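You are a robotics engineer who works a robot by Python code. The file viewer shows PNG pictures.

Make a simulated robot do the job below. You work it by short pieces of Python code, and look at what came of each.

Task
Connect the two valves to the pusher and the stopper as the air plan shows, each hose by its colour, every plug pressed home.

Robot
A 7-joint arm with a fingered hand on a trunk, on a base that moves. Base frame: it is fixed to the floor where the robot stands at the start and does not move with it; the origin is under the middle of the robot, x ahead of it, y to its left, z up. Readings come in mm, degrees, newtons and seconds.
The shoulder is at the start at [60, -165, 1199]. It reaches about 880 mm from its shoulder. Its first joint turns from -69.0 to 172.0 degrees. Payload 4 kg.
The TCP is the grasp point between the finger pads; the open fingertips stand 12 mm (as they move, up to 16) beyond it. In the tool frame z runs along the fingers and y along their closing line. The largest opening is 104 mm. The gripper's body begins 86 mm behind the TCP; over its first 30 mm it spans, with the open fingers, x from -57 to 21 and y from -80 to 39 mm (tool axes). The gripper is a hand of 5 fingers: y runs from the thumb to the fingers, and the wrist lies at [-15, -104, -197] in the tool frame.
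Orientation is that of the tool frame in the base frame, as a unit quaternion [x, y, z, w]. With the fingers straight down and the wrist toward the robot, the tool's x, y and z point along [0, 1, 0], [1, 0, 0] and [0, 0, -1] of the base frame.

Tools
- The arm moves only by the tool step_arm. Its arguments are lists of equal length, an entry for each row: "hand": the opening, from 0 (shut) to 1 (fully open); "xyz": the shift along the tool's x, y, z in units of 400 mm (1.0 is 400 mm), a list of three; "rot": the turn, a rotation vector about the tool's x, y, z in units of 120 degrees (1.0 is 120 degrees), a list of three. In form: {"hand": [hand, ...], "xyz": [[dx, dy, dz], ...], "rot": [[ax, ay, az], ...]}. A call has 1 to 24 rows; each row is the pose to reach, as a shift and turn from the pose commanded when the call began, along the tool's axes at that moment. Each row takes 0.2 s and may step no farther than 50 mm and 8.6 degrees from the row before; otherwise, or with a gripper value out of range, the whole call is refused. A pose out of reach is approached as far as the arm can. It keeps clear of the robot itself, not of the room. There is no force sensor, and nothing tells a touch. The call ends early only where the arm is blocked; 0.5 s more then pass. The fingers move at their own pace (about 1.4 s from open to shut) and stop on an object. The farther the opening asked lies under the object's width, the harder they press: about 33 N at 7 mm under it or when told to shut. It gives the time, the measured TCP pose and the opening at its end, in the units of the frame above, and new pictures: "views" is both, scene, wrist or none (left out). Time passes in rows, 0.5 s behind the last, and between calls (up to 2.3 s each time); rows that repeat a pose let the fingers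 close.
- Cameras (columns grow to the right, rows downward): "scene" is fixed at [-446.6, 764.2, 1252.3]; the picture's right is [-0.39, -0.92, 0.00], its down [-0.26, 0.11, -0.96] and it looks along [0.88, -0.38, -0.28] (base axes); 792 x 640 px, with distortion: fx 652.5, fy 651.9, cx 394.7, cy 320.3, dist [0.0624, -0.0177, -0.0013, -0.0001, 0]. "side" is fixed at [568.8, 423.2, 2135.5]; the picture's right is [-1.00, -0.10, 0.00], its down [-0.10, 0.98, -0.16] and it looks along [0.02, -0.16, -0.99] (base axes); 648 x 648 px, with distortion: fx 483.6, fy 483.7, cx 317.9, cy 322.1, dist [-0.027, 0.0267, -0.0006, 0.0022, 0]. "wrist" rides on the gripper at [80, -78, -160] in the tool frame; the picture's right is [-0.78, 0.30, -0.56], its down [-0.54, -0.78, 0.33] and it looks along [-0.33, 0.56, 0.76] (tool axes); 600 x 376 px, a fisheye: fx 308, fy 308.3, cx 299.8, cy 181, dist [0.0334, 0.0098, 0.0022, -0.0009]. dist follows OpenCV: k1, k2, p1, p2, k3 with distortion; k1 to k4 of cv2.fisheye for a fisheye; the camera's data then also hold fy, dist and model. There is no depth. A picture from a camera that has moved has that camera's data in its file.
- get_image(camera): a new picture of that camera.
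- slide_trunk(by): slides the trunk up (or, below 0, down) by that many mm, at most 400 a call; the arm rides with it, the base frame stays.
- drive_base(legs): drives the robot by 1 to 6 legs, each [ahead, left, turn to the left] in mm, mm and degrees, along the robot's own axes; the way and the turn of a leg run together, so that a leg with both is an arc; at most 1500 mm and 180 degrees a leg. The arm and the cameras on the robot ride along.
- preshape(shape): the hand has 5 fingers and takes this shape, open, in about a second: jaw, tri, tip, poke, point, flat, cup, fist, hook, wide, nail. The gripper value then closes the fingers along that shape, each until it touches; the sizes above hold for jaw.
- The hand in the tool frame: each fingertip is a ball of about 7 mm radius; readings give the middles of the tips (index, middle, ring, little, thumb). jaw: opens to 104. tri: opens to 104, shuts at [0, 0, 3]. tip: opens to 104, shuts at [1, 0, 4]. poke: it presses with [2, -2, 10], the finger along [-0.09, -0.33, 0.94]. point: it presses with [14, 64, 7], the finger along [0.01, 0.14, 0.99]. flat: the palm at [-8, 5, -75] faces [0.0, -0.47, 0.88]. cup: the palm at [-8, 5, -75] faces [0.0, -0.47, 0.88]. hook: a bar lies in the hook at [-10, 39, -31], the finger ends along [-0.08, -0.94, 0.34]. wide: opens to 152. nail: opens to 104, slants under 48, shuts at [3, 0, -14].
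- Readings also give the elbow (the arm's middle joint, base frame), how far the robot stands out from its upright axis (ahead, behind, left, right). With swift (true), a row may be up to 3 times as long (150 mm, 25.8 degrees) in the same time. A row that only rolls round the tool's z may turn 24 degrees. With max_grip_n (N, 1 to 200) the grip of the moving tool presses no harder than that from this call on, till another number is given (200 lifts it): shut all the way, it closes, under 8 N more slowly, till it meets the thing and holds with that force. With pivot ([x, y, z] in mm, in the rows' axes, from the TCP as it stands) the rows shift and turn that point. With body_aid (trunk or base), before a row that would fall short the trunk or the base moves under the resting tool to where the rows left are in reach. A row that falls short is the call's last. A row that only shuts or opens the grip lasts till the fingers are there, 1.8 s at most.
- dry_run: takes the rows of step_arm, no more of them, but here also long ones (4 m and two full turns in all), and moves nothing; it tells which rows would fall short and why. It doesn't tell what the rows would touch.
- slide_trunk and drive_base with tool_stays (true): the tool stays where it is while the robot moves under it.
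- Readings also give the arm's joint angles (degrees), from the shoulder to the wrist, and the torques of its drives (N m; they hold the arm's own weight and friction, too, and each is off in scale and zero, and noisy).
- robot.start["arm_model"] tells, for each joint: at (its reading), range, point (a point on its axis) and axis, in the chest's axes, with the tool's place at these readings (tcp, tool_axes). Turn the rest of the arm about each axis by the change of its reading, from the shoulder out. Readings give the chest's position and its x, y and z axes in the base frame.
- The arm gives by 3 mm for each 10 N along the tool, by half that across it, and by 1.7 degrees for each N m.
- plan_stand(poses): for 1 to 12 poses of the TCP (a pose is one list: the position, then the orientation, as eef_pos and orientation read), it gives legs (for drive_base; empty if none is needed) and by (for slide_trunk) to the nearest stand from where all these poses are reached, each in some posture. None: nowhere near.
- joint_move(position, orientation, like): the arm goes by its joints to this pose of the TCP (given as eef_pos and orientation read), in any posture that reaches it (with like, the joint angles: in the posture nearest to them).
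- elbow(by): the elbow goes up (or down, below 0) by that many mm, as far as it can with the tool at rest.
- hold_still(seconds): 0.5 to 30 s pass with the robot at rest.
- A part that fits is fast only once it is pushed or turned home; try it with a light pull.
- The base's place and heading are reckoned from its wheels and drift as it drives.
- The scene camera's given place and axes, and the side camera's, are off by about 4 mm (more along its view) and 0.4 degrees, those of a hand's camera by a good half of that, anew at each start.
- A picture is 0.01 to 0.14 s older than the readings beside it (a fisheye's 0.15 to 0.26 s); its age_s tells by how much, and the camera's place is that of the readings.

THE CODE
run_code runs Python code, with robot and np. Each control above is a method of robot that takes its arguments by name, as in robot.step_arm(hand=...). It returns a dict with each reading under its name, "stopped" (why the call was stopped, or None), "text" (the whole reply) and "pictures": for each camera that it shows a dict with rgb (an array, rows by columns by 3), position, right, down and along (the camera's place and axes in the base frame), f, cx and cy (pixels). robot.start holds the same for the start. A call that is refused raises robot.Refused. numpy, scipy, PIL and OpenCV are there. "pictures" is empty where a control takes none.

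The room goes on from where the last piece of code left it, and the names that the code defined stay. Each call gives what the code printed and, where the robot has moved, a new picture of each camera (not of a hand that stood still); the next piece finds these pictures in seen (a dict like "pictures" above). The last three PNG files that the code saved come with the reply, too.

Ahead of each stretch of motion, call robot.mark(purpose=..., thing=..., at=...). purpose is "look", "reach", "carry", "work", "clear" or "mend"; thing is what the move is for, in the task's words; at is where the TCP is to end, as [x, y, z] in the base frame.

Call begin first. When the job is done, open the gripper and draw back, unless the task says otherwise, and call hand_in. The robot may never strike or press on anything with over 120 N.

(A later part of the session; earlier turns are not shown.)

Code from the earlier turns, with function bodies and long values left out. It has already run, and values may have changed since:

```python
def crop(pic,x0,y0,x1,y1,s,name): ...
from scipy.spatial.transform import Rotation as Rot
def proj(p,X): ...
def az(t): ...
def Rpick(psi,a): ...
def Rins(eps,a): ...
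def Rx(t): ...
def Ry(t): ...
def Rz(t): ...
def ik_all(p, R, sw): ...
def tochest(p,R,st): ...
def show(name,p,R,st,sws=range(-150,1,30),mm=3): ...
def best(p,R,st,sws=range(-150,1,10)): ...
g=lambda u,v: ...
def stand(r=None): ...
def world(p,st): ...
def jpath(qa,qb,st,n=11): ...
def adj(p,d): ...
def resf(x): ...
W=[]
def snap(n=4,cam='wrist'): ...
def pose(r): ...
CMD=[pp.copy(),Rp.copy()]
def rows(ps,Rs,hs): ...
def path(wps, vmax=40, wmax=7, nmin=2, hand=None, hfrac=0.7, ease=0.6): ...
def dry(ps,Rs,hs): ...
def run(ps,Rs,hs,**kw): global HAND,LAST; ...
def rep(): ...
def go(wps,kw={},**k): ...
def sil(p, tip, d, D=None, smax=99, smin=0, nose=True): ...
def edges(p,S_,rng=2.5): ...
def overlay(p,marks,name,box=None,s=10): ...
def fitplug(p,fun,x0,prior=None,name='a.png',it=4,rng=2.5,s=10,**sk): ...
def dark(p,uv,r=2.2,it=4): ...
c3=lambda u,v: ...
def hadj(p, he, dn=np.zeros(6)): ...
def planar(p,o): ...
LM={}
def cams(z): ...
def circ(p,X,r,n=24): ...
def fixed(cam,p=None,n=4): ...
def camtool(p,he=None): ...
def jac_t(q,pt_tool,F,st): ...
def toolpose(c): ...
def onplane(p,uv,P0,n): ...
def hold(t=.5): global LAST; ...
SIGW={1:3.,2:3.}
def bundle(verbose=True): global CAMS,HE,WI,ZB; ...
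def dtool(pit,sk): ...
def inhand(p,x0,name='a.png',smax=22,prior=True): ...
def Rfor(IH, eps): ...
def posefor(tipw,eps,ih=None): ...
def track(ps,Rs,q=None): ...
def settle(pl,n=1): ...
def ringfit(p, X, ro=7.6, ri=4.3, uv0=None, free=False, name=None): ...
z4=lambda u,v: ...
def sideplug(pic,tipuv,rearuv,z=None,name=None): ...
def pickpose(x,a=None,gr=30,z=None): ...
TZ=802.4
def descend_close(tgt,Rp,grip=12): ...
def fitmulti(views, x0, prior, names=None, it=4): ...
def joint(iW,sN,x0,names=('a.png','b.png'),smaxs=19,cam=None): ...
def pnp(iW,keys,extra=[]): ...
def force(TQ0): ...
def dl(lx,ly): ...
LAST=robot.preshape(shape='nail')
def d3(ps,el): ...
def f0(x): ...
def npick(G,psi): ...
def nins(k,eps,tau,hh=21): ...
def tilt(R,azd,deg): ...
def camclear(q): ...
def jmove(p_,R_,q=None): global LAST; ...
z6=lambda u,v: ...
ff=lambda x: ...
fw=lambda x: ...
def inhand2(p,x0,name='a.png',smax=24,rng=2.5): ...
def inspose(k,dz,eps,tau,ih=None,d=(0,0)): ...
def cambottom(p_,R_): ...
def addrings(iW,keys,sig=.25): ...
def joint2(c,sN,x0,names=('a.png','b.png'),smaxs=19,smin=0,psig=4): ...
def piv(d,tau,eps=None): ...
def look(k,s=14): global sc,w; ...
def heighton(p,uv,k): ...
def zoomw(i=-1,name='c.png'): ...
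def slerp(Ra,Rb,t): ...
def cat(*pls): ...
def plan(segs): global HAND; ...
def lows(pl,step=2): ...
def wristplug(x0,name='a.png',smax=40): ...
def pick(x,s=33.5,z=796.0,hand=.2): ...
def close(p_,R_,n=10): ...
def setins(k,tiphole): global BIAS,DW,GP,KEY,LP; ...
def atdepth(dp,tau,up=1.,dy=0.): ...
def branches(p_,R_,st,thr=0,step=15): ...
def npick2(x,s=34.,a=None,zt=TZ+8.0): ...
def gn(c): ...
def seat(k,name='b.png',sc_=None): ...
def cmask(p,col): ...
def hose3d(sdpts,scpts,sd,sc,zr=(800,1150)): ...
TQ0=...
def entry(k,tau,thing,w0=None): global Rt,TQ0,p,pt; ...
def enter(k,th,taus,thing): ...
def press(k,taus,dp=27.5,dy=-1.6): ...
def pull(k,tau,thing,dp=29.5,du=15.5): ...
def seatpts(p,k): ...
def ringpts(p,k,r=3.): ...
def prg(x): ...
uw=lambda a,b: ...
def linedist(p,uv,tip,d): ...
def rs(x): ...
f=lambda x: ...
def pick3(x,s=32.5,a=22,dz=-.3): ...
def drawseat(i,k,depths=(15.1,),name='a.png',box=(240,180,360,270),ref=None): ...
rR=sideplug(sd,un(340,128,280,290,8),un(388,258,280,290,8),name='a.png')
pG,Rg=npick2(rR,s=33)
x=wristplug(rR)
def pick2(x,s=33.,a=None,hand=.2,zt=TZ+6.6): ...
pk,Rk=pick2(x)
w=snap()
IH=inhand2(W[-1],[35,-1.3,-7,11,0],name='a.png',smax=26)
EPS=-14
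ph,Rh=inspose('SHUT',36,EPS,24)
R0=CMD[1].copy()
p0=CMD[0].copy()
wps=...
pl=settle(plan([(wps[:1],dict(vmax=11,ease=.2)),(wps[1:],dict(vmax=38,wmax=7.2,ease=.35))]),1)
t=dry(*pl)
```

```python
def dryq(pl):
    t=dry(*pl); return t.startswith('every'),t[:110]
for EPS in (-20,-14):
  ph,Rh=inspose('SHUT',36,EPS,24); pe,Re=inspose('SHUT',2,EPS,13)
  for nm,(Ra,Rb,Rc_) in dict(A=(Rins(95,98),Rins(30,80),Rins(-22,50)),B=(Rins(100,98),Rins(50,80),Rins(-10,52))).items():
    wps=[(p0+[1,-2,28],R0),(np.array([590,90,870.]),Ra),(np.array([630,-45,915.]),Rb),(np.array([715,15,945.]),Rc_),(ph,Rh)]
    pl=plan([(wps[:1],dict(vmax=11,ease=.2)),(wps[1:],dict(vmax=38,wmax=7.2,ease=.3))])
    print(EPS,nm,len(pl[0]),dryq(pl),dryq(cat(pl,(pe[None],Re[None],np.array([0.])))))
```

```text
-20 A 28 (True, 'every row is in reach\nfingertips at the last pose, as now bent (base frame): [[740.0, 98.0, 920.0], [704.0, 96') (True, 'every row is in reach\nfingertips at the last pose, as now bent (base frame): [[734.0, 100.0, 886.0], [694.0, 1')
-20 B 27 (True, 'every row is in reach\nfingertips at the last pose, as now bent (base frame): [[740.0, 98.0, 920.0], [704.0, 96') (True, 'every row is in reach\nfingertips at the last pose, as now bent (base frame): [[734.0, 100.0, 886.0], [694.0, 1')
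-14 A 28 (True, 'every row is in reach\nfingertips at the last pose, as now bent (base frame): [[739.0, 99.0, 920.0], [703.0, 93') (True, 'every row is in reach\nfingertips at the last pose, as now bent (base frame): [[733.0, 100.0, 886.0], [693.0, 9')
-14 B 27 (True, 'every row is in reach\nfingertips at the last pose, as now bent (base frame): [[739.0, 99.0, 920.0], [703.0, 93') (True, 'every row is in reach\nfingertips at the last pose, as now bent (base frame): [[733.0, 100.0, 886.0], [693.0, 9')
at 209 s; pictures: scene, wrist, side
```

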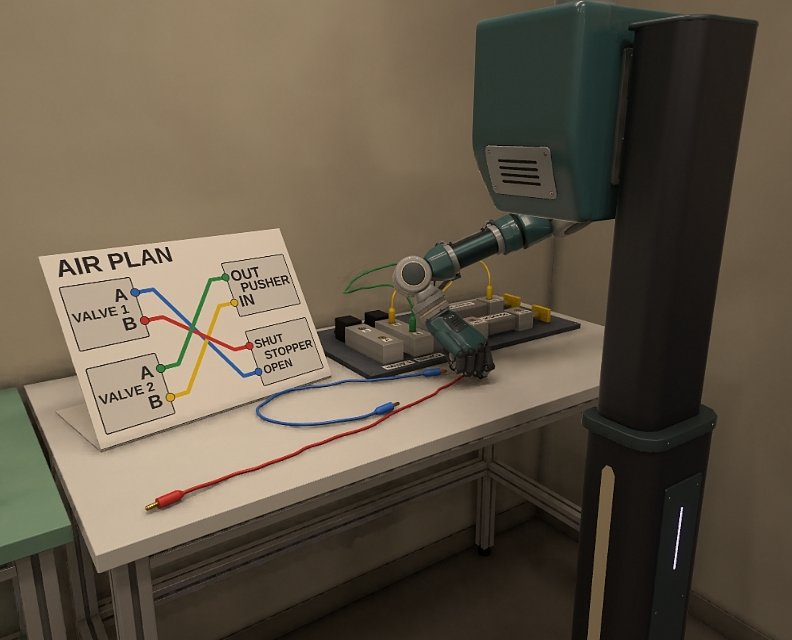

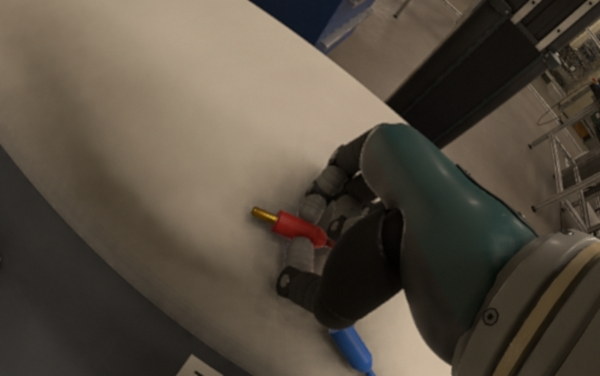

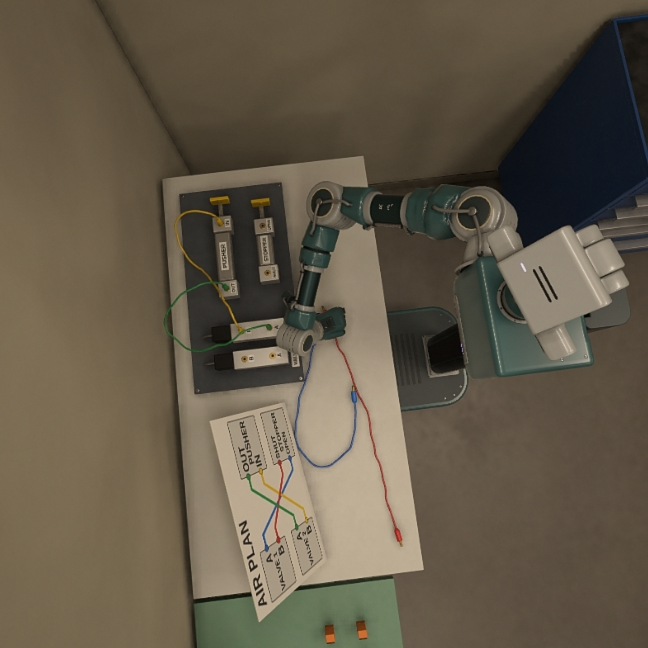

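```python
EPS=-19; e=az(EPS); ph,Rh=inspose('SHUT',36,EPS,24)
wps=[(p0+[1,-2,28],R0),(np.array([585,100,865.]),Rins(100,98)),(np.array([622,-30,910.]),Rins(55,78)),(np.array([712,20,945.]),Rins(-9,50)),(ph,Rh)]
pl=settle(plan([(wps[:1],dict(vmax=11,ease=.2)),(wps[1:],dict(vmax=38,wmax=7.2,ease=.3))]),2); ok=dryq(pl); print(len(pl[0]),ok)
if ok[0]:
    robot.mark(purpose='carry',thing='red plug to stopper SHUT',at=ph.round().tolist())
    n=int(np.argmin(pl[0][:,1]))+1
    r=run(*[a[:n] for a in pl])
    if not r['stopped'] and r['width']>5:
        rest=tuple(a[n:] for a in pl); ok=dryq(rest); print(ok)
        if ok[0]: run(*rest)
    w=snap(); crop(w,150,100,400,300,5,'c.png')
```

```text
28 (True, 'every row is in reach\nfingertips at the last pose, as now bent (base frame): [[740.0, 98.0, 920.0], [704.0, 96')
eef [624.4 -30.4 911.1] err [ 0.15 -0.48 -0.46] [0.1  0.32 0.17] w 8.0 tips [2.5, 9.7, -14.2] [3.2, -12.8, -15.6] 
 q [47.9, 79.3, -74.3, 95.5, 119.0, -74.9, -131.8] tq [8.71, 8.8, 6.94, 0.94, 0.69, -0.38, -0.05] chest z 1297.8
(True, 'every row is in reach\nfingertips at the last pose, as now bent (base frame): [[740.0, 98.0, 920.0], [701.0, 98')
eef [750.9  83.3 917.6] err [ 1.45 -1.27  0.14] [ 0.16 -0.18 -0.1 ] w 8.0 tips [2.5, 9.7, -14.2] [1.5, -13.6, -14.6] 
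 q [18.6, 65.5, -63.5, 116.0, -40.7, -41.7, 29.1] tq [7.81, 9.46, 6.34, 4.77, -0.58, -0.16, 0.02] chest z 1296.5
at 216 s; pictures: scene, wrist, side, c.png
```

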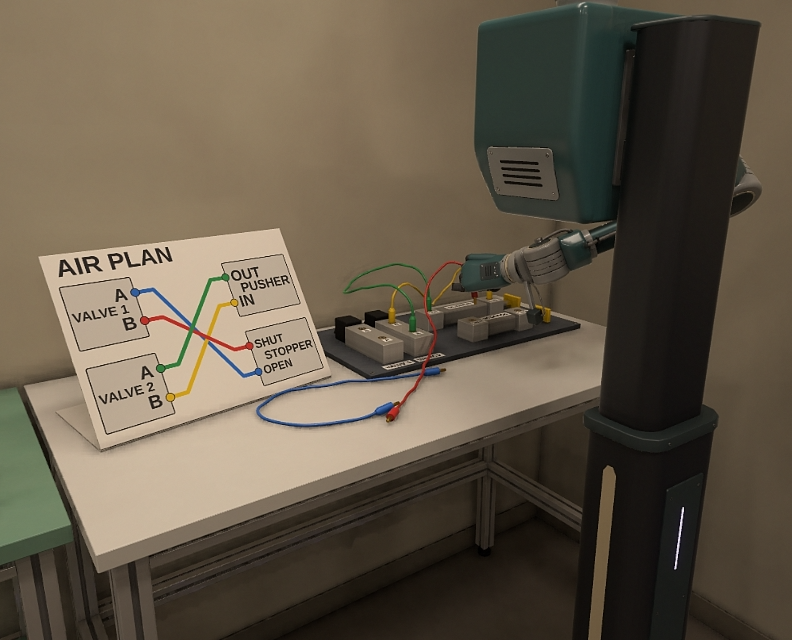

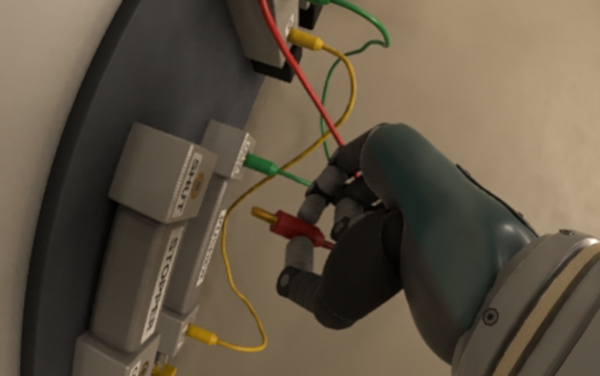

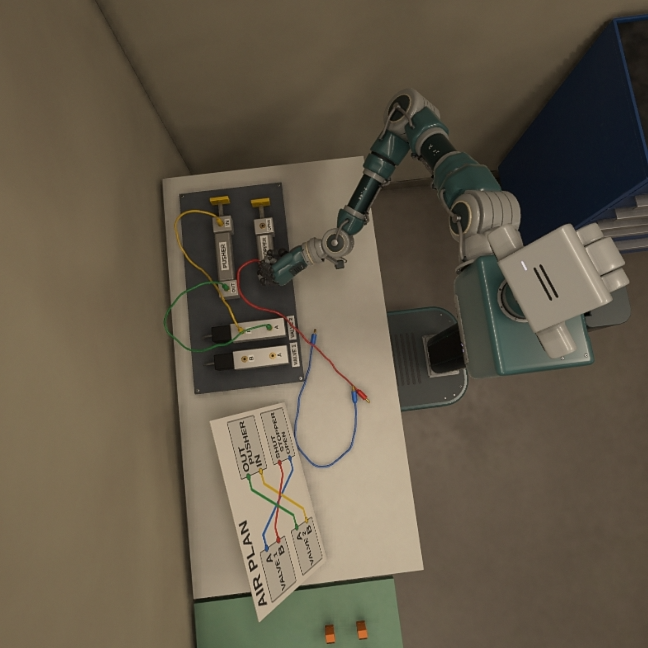

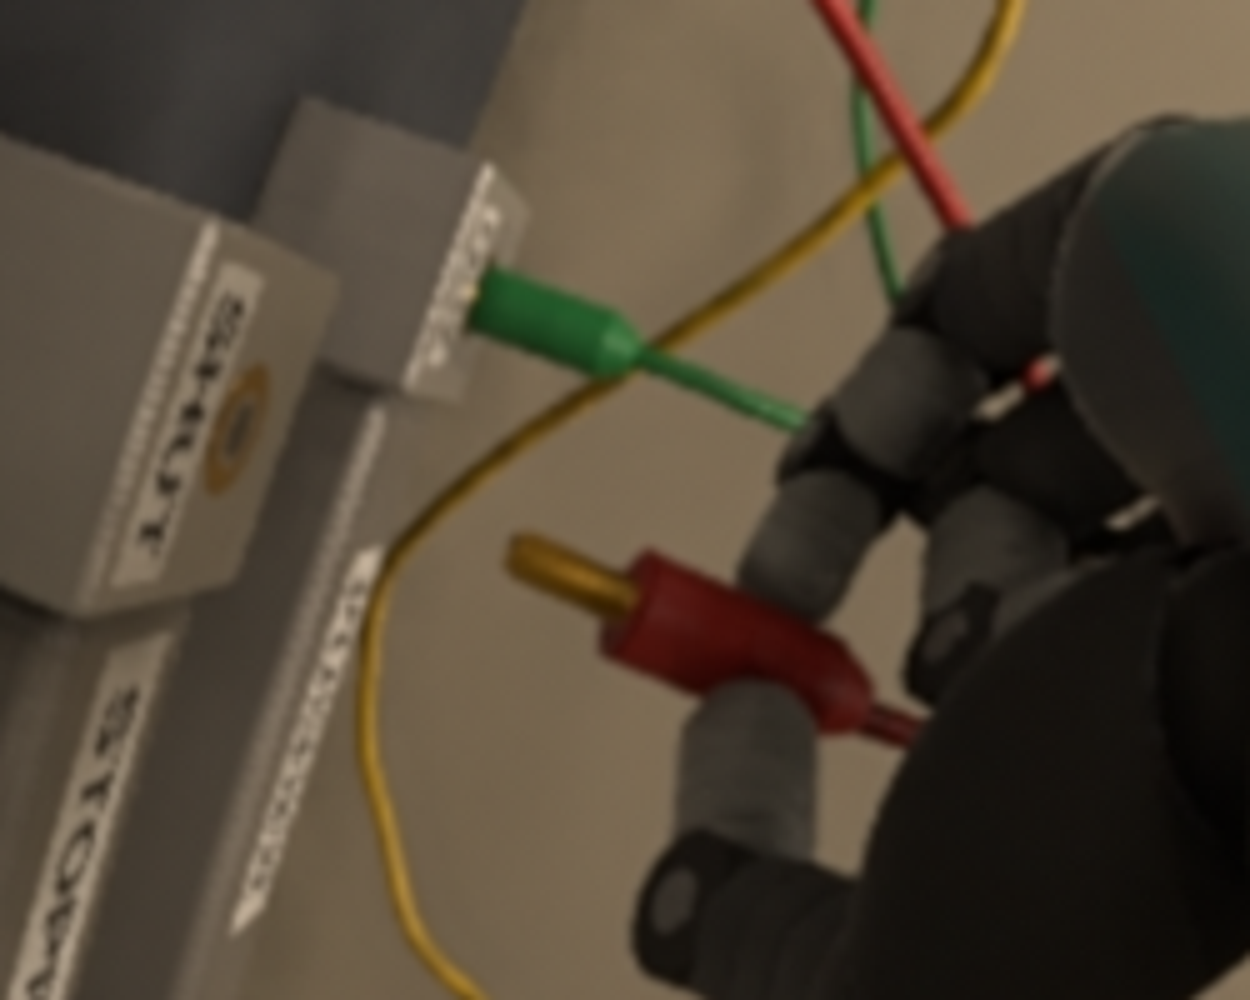

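```python
iW=len(W)-1; SIGW[iW]=1.5
addrings(iW,['SHUT']); o=bundle(False); print({k:LM[k].round(1) for k in ['SHUT','OPEN']},HE)
sN=fixed('scene',n=8); sd=fixed('side',n=6)
IH=inhand2(W[-1],IH,name=None,smax=26)
IH,tip,dw,pt,Rt=joint2(CAMS[iW],sN,IH,smaxs=19,names=(None,'b.png'))
print('tool-cmd',pt-CMD[0],np.degrees(Rot.from_matrix(Rt@CMD[1].T).as_rotvec()))
crop(sd,290,310,400,430,9,'a.png'); crop(sN,360,350,460,435,11,'c.png')
```

```text
SHUT ring-pred [ 0.18 -0.33]
{'SHUT': array([733.2,  89.1, 852.6]), 'OPEN': array([762. , -44. , 852.6])} [-0.55  0.44 -0.07 -0.07  0.2   0.29]
fit rms px 0.17 n 31 / 31
in hand [35.07 -3.74 -9.34  4.97 -4.46] at the tips [  2.8   -1.21 -12.14]
in hand [ 35.38  -4.3  -10.51   4.13  -4.82   0.31   0.15] +- [0.27 0.52 1.06 1.64 0.82 0.61 0.48] at tips [  2.8   -1.55 -12.86] 
 tip [726.68  87.   889.02] lean deg [-19.77   1.88]
tool-cmd [ 1.23 -1.39 -0.33] [ 0.09 -0.16 -0.09]
at 216 s; pictures: b.png, a.png, c.png
```

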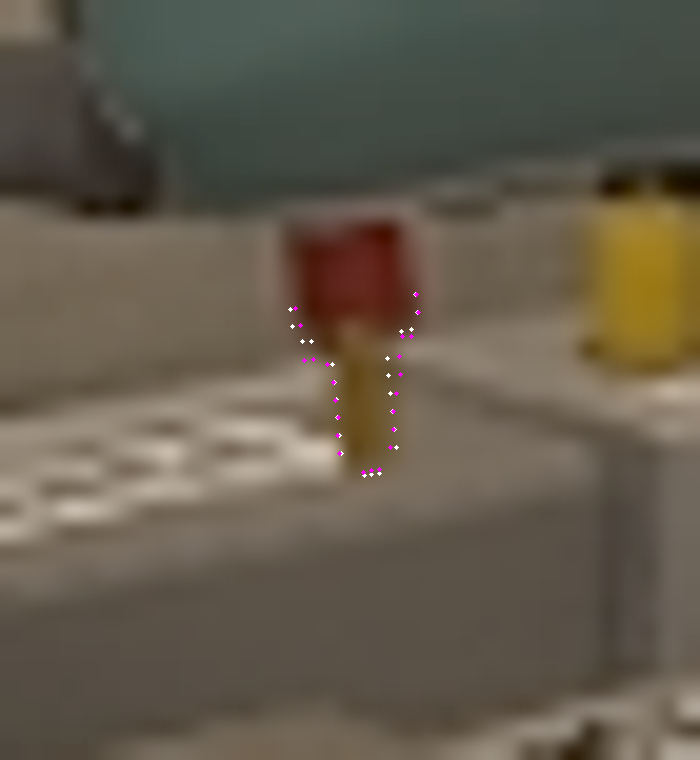

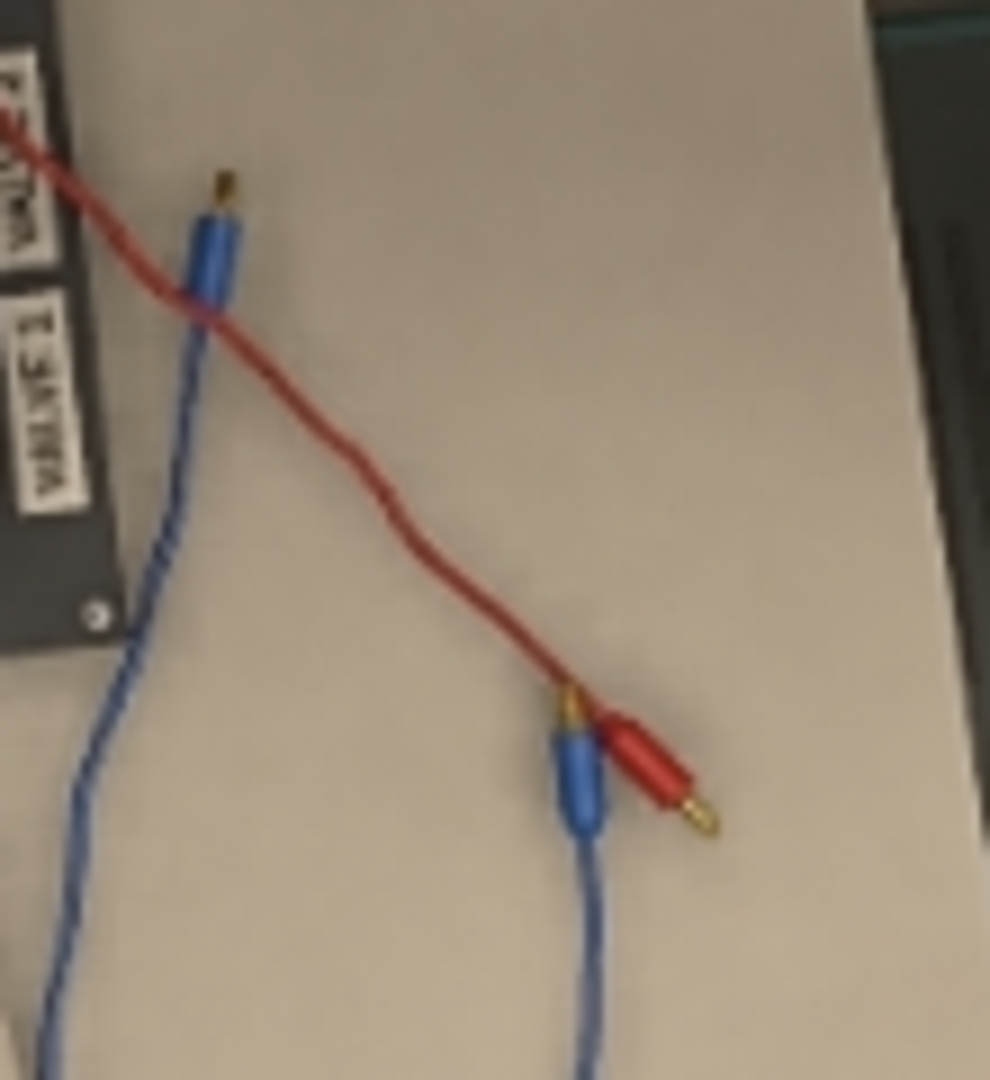

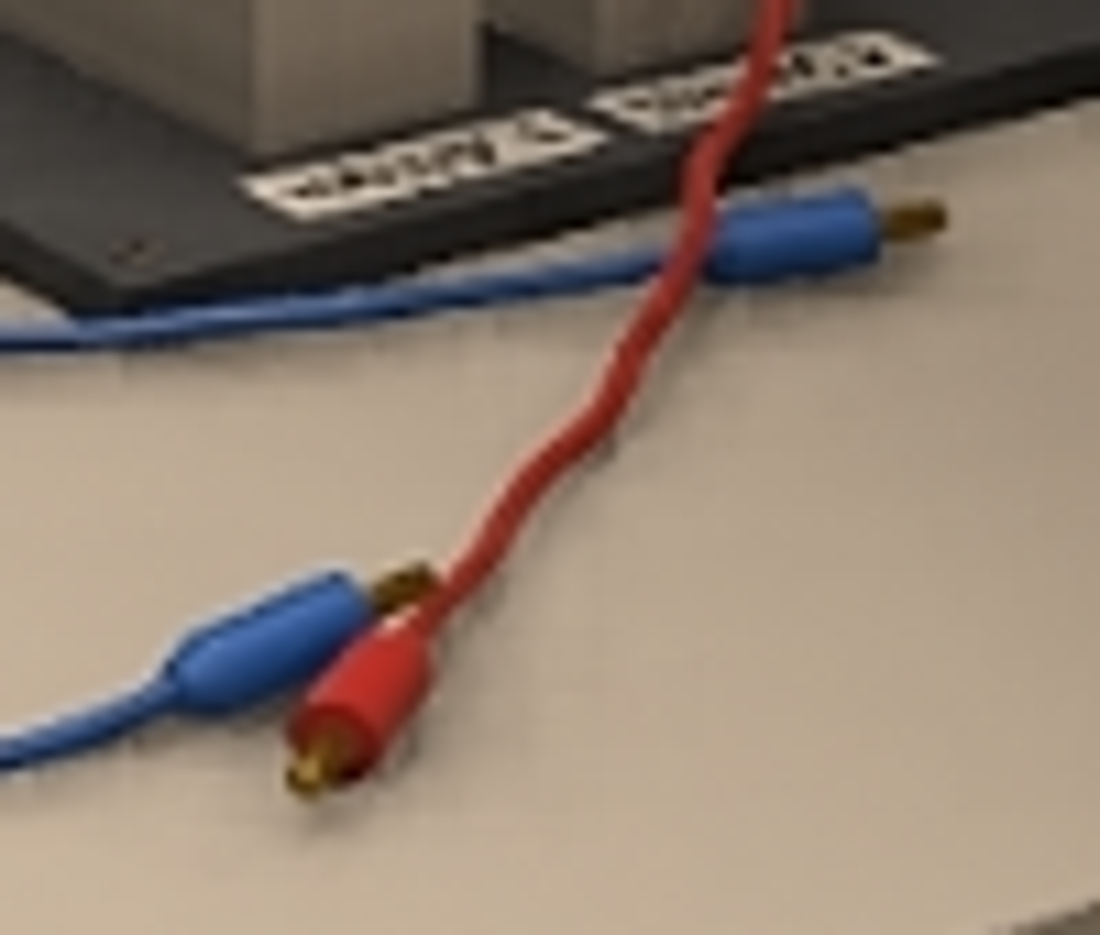

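```python
robot.mark(purpose='carry',thing='red hose, drawing its far plug clear of the blue plug',at=[765,-45,925])
pl=path([(np.array([765,-45,925.]),Rins(-22,24))],vmax=24,ease=.8); ok=dryq(pl); print(ok)
if ok[0]: run(*settle(pl,1))
sd=fixed('side',n=6); crop(sd,290,310,400,430,9,'a.png')
```

```text
(True, 'every row is in reach\nfingertips at the last pose, as now bent (base frame): [[756.0, -31.0, 928.0], [718.0, -')
eef [764.8 -46.9 924.9] err [-0.2 -1.9 -0.1] [-0.16  0.4   0.13] w 7.9 tips [2.5, 9.7, -14.2] [3.0, -13.5, -14.8] 
 q [10.4, 80.2, -56.8, 109.8, -56.3, -32.5, 55.9] tq [7.14, 12.07, 6.6, 2.56, -0.32, -0.81, 0.03] chest z 1296.4
at 218 s; pictures: scene, wrist, side, a.png
```

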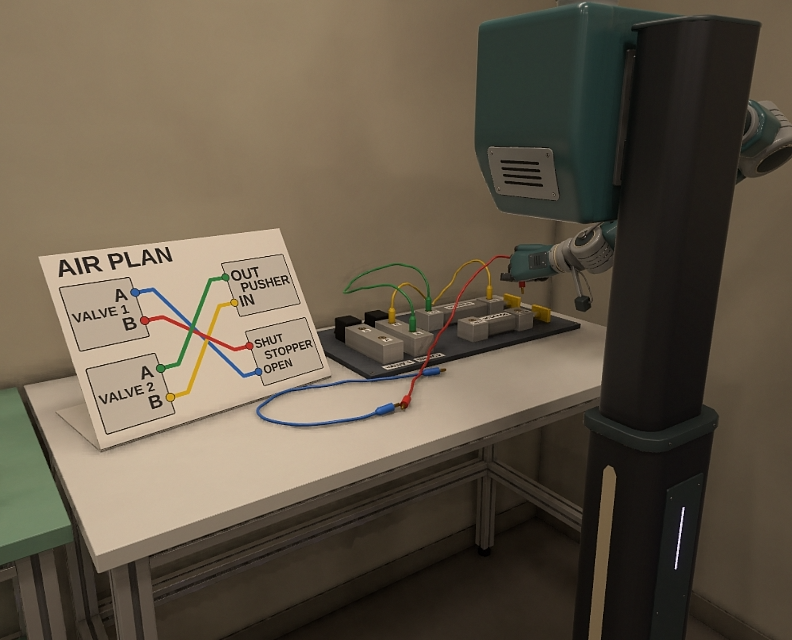

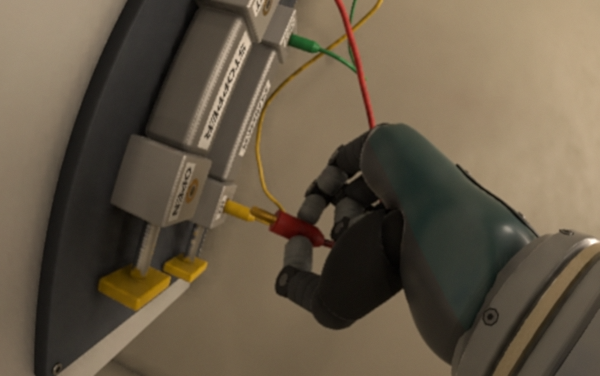

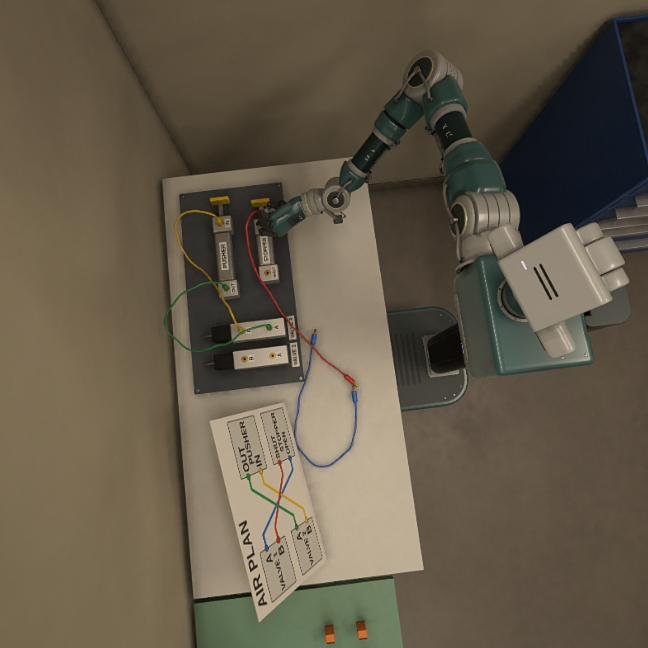

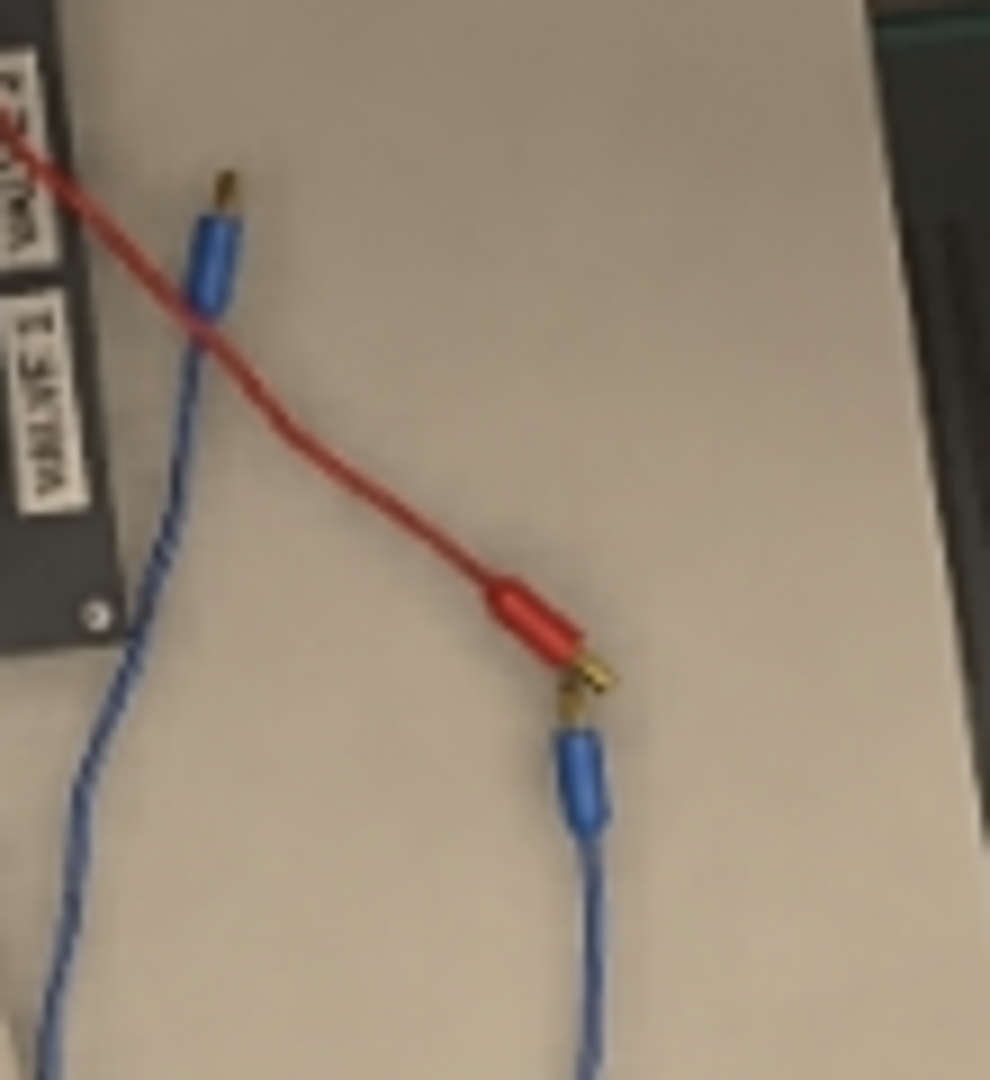

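```python
ph,Rh=inspose('SHUT',34,EPS,22)
pl=plan([([(np.array([755,-105,925.]),Rins(-22,24))],dict(vmax=22,ease=.7)),([(ph,Rh)],dict(vmax=28,ease=.8))]); ok=dryq(pl); print(ok,len(pl[0]))
robot.mark(purpose='carry',thing='red plug to stopper SHUT, its far plug drawn clear on the way',at=ph.round().tolist())
if ok[0]: run(*settle(pl,2))
print(LAST['elbow']); w=snap(); sd=fixed('side',n=6); crop(sd,230,250,400,430,6,'a.png')
iW=len(W)-1; SIGW[iW]=1.2
addrings(iW,['SHUT']); o=bundle(False); sN=fixed('scene',n=8)
IH=inhand2(W[-1],IH,name=None,smax=26)
IH,tip,dw,pt,Rt=joint2(CAMS[iW],sN,IH,smaxs=19,names=('c.png','b.png'))
print('tool-cmd',pt-CMD[0],np.degrees(Rot.from_matrix(Rt@CMD[1].T).as_rotvec()))
```

```text
(True, 'every row is in reach\nfingertips at the last pose, as now bent (base frame): [[747.0, 99.0, 918.0], [707.0, 99') 11
eef [757.2  86.  915.1] err [ 0.82  0.32 -0.32] [0.11 0.22 0.16] w 7.9 tips [2.5, 9.7, -14.2] [3.9, -12.7, -14.3] 
 q [17.0, 63.6, -61.7, 113.8, -43.4, -40.8, 29.0] tq [8.39, 9.45, 6.81, 4.36, -0.72, -0.19, 0.07] chest z 1299.9
[412.3, -204.8, 1140.4]
SHUT ring-pred [ 0.62 -1.17]
fit rms px 0.16 n 31 / 31
in hand [35.58 -1.92 -9.76  2.38 -1.77] at the tips [  2.8   -0.9  -11.12]
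in hand [ 35.81  -2.36 -10.64   1.74  -2.08   0.04   0.25] +- [0.21 0.37 0.74 1.19 0.65 0.38 0.44] at tips [  2.8   -1.16 -11.64] 
 tip [734.11  90.14 885.51] lean deg [-19.65   4.52]
tool-cmd [ 0.64 -0.85 -0.79] [0.11 0.22 0.21]
at 221 s; pictures: scene, wrist, side, a.png, c.png, b.png
```

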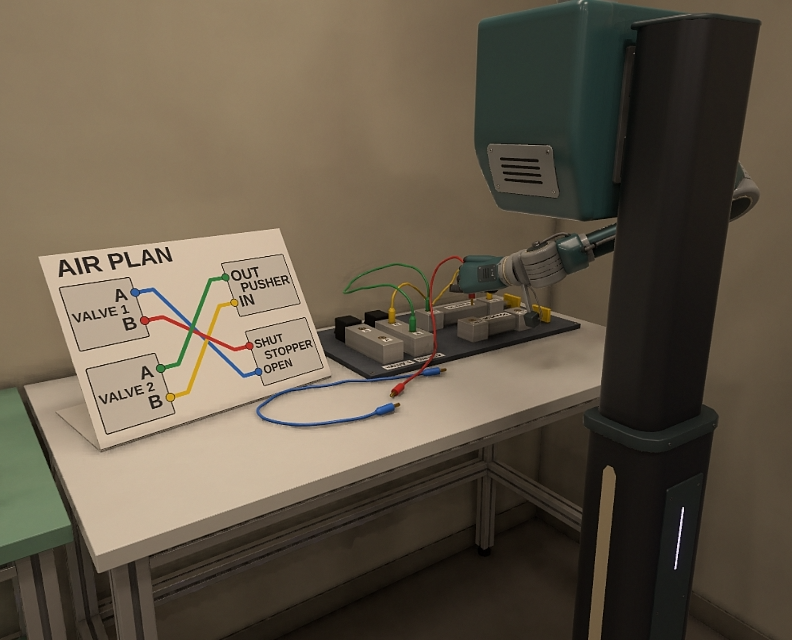

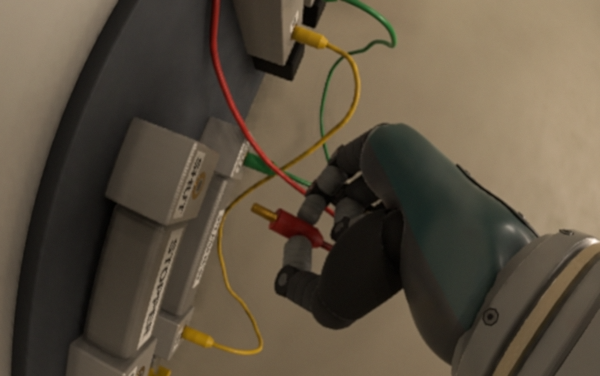

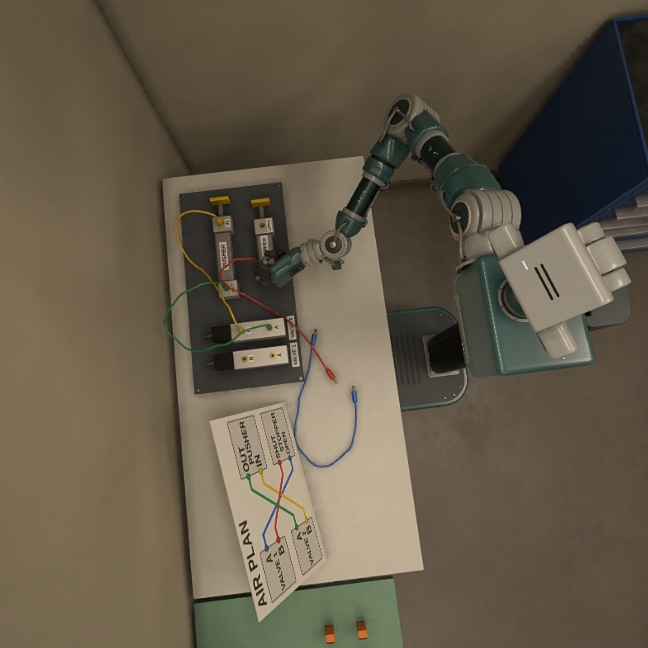

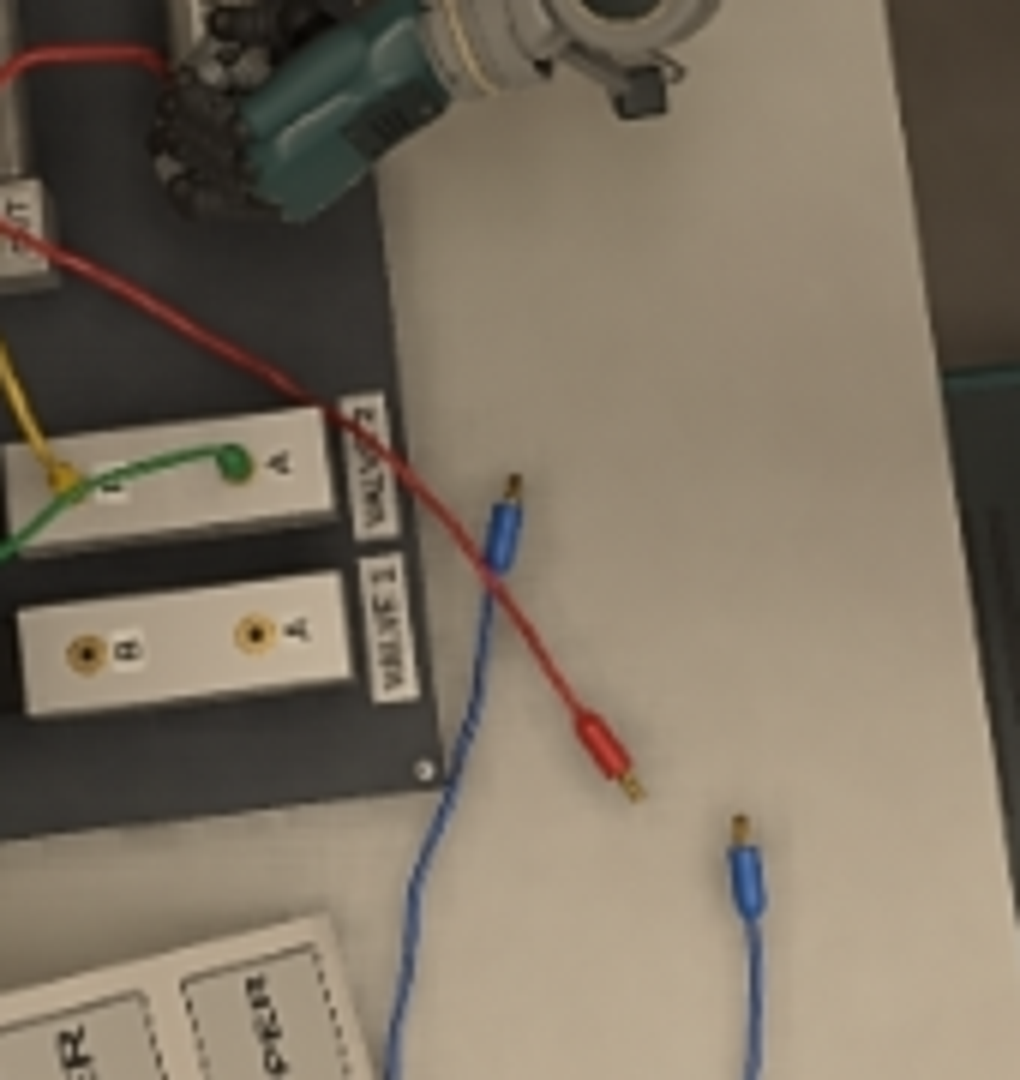

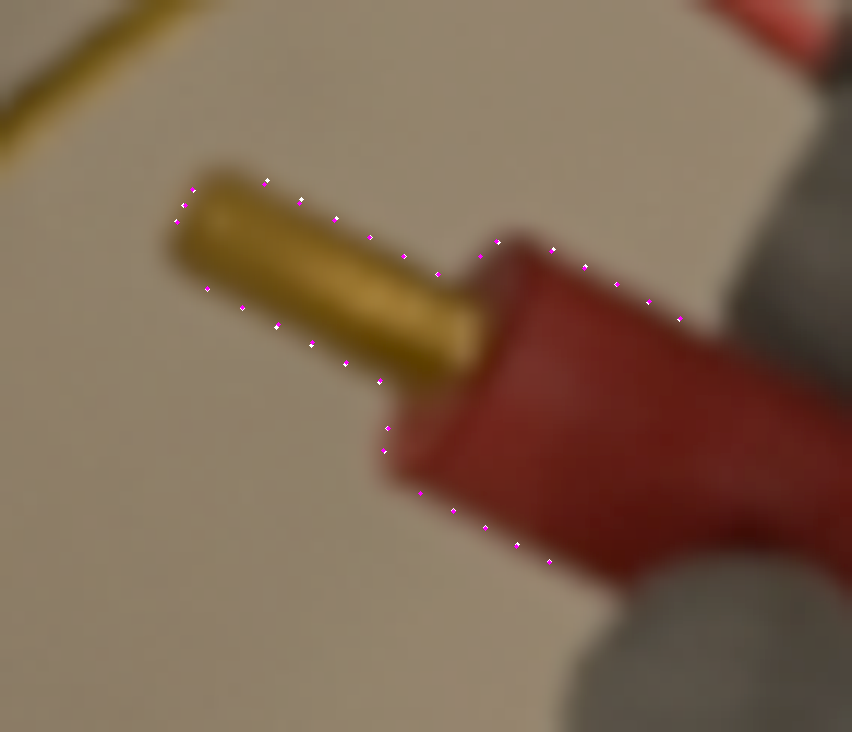

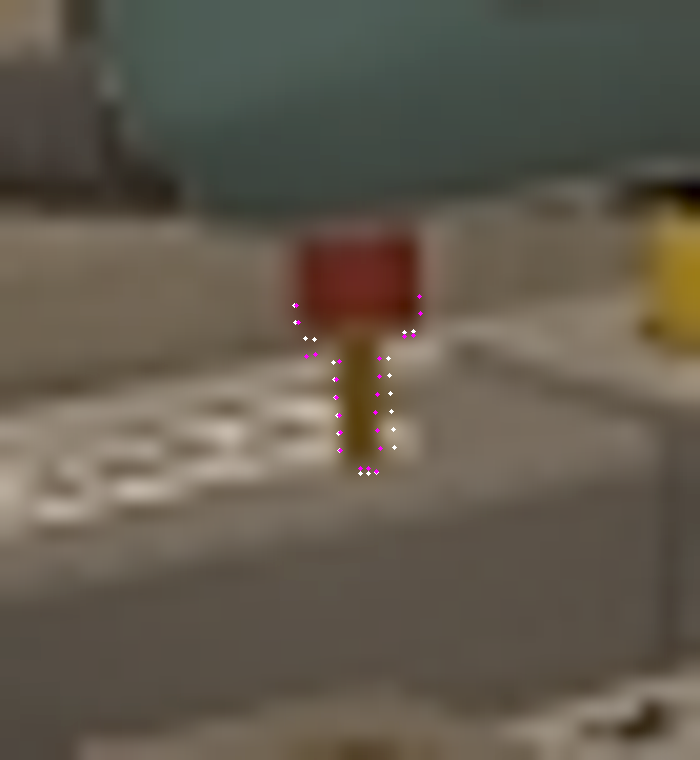

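```python
off=(pt-CMD[0])*.5
entry('SHUT',9,'red plug to stopper SHUT')
IHn=inhand2(W[-1],IH,name=None,smax=26)
p=hadj(W[-1],HE); overlay(p,[(seatpts(p,'OUT'),(255,255,255)),(ringpts(p,'SHUT'),(0,255,255)),(proj(p,np.array([s_[0] for s_ in sil(p,pt+Rt@IH[:3],Rt@dtool(*IH[3:]),smax=26)])),(255,0,255))],'c.png',box=(215,140,345,275),s=8)
```

```text
7 every row is in reach
fingertips at the  812.4397831652931 [550.  65. 832.]
eef [750.7  87.1 890.1] err [1.77 0.46 1.26] [0.04 0.37 0.06] w 7.9 tips [2.5, 9.7, -14.2] [3.9, -12.7, -14.3] 
 q [10.8, 56.6, -61.7, 104.7, -68.9, -46.7, 37.7] tq [7.71, 8.81, 5.67, 4.65, -0.65, -0.56, 0.07] chest z 1299.9
tip-hole [ 0.43 -1.64  3.07]
ring centre in the crop [440.07 437.82]
fit rms px 0.22 n 31 / 31
in hand [35.42 -1.81 -9.66  1.74 -2.06] at the tips [  2.8   -0.63 -10.66]
at 223 s; pictures: scene, wrist, side, a.png, c.png
```

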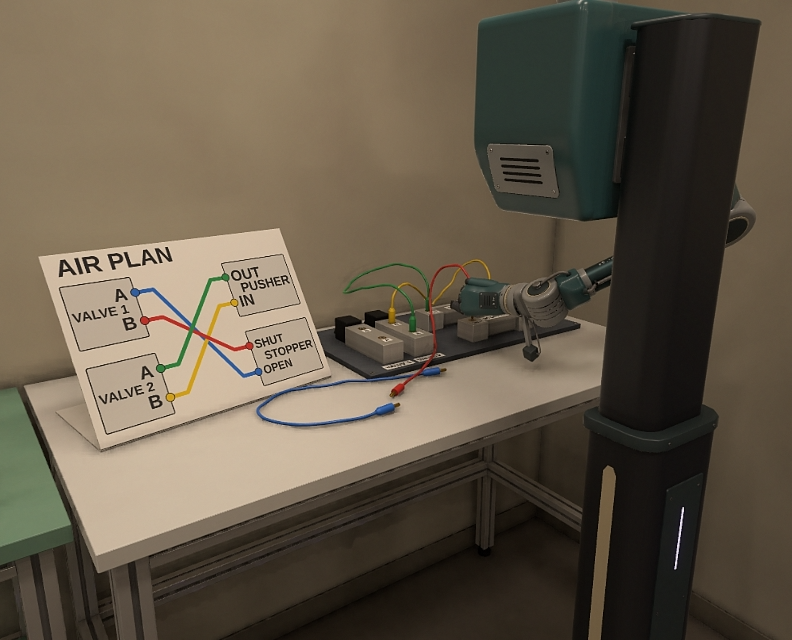

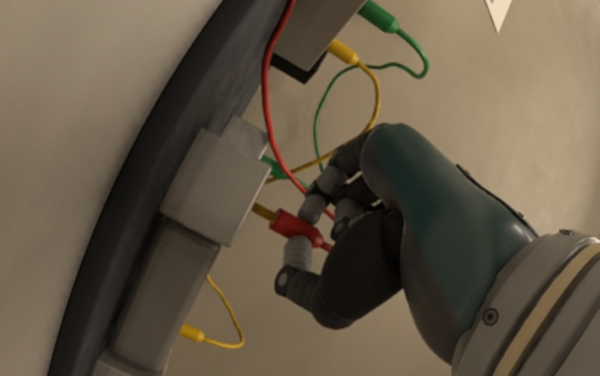

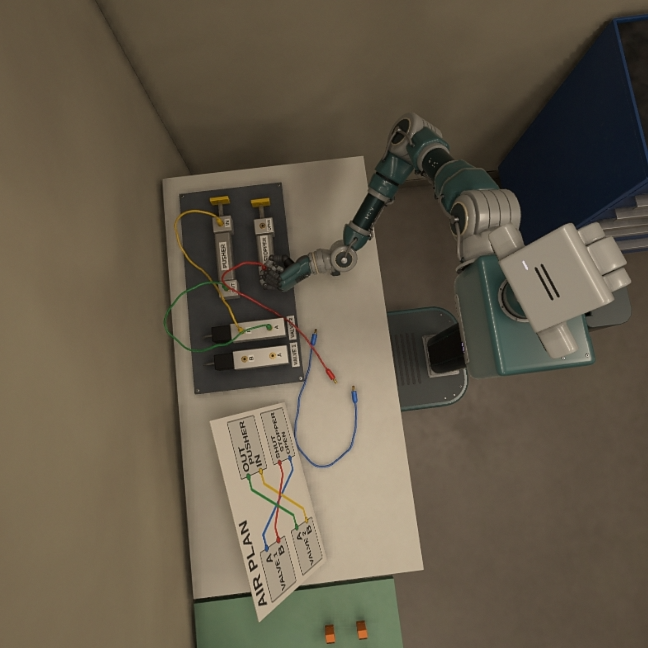

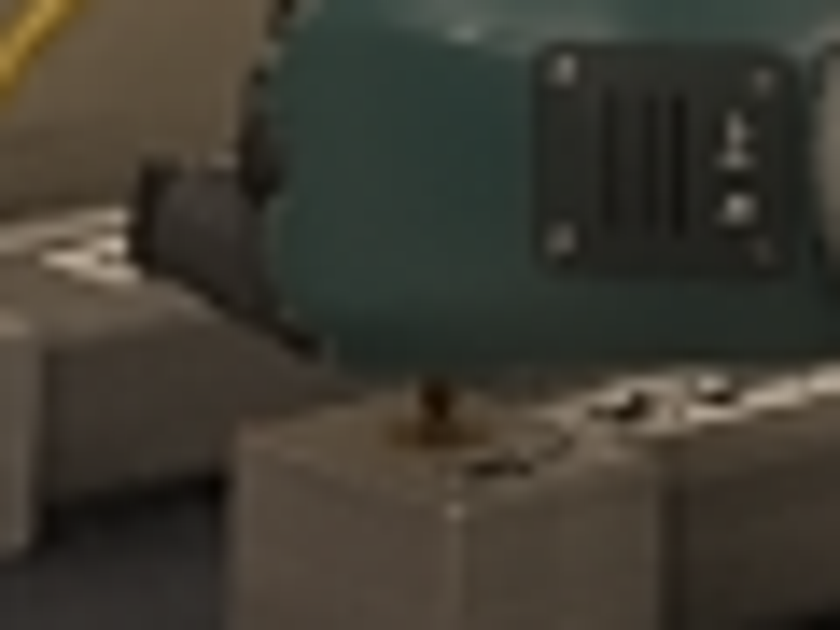

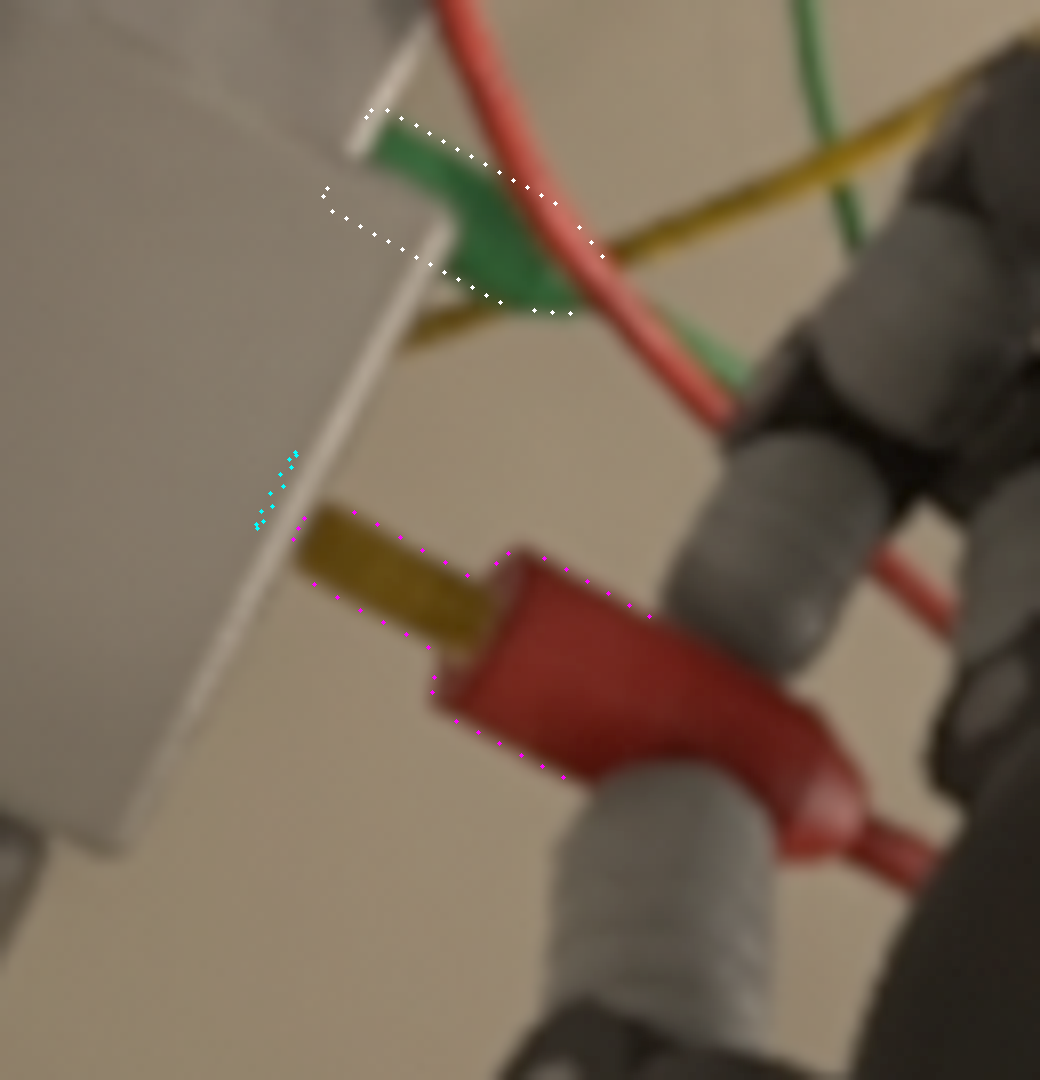

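```python
setins('SHUT',[1.1,-.7,3.0])
w_=[atdepth(-.8,9.5,0),atdepth(4.0,10.6,0),atdepth(6.5,11.3,.6)]
print([round(cambottom(*a),1) for a in w_])
robot.mark(purpose='work',thing='red plug into stopper SHUT',at=atdepth(15,15)[0].round().tolist())
run(*settle(path(w_,vmax=2.0,ease=.2),2))
print(force(TQ0),cambottom(*CMD)); look('SHUT'); drawseat(-1,'SHUT',(15.1,5),name='c.png',box=(225,160,360,270),ref='OUT')
```

```text
L 33.04556782930011 GP [  2.8   -1.16 -11.64] bias [-1.42  1.13 -0.4 ] lean [-7.52  0.39]
[np.float64(811.8), np.float64(810.5), np.float64(810.4)]
eef [746.4  88.1 880.3] err [1.14 0.64 1.2 ] [ 0.25  0.01 -0.  ] w 7.9 tips [2.5, 9.7, -14.2] [3.0, -12.3, -14.8] 
 q [11.5, 56.9, -63.1, 104.8, -67.4, -46.6, 38.6] tq [5.75, 9.09, 4.23, 4.05, -0.1, -0.35, 0.1] chest z 1298.6
[2.25 1.15 2.3 ] 810.4387762566429
at 225 s; pictures: scene, wrist, side, a.png, c.png
```

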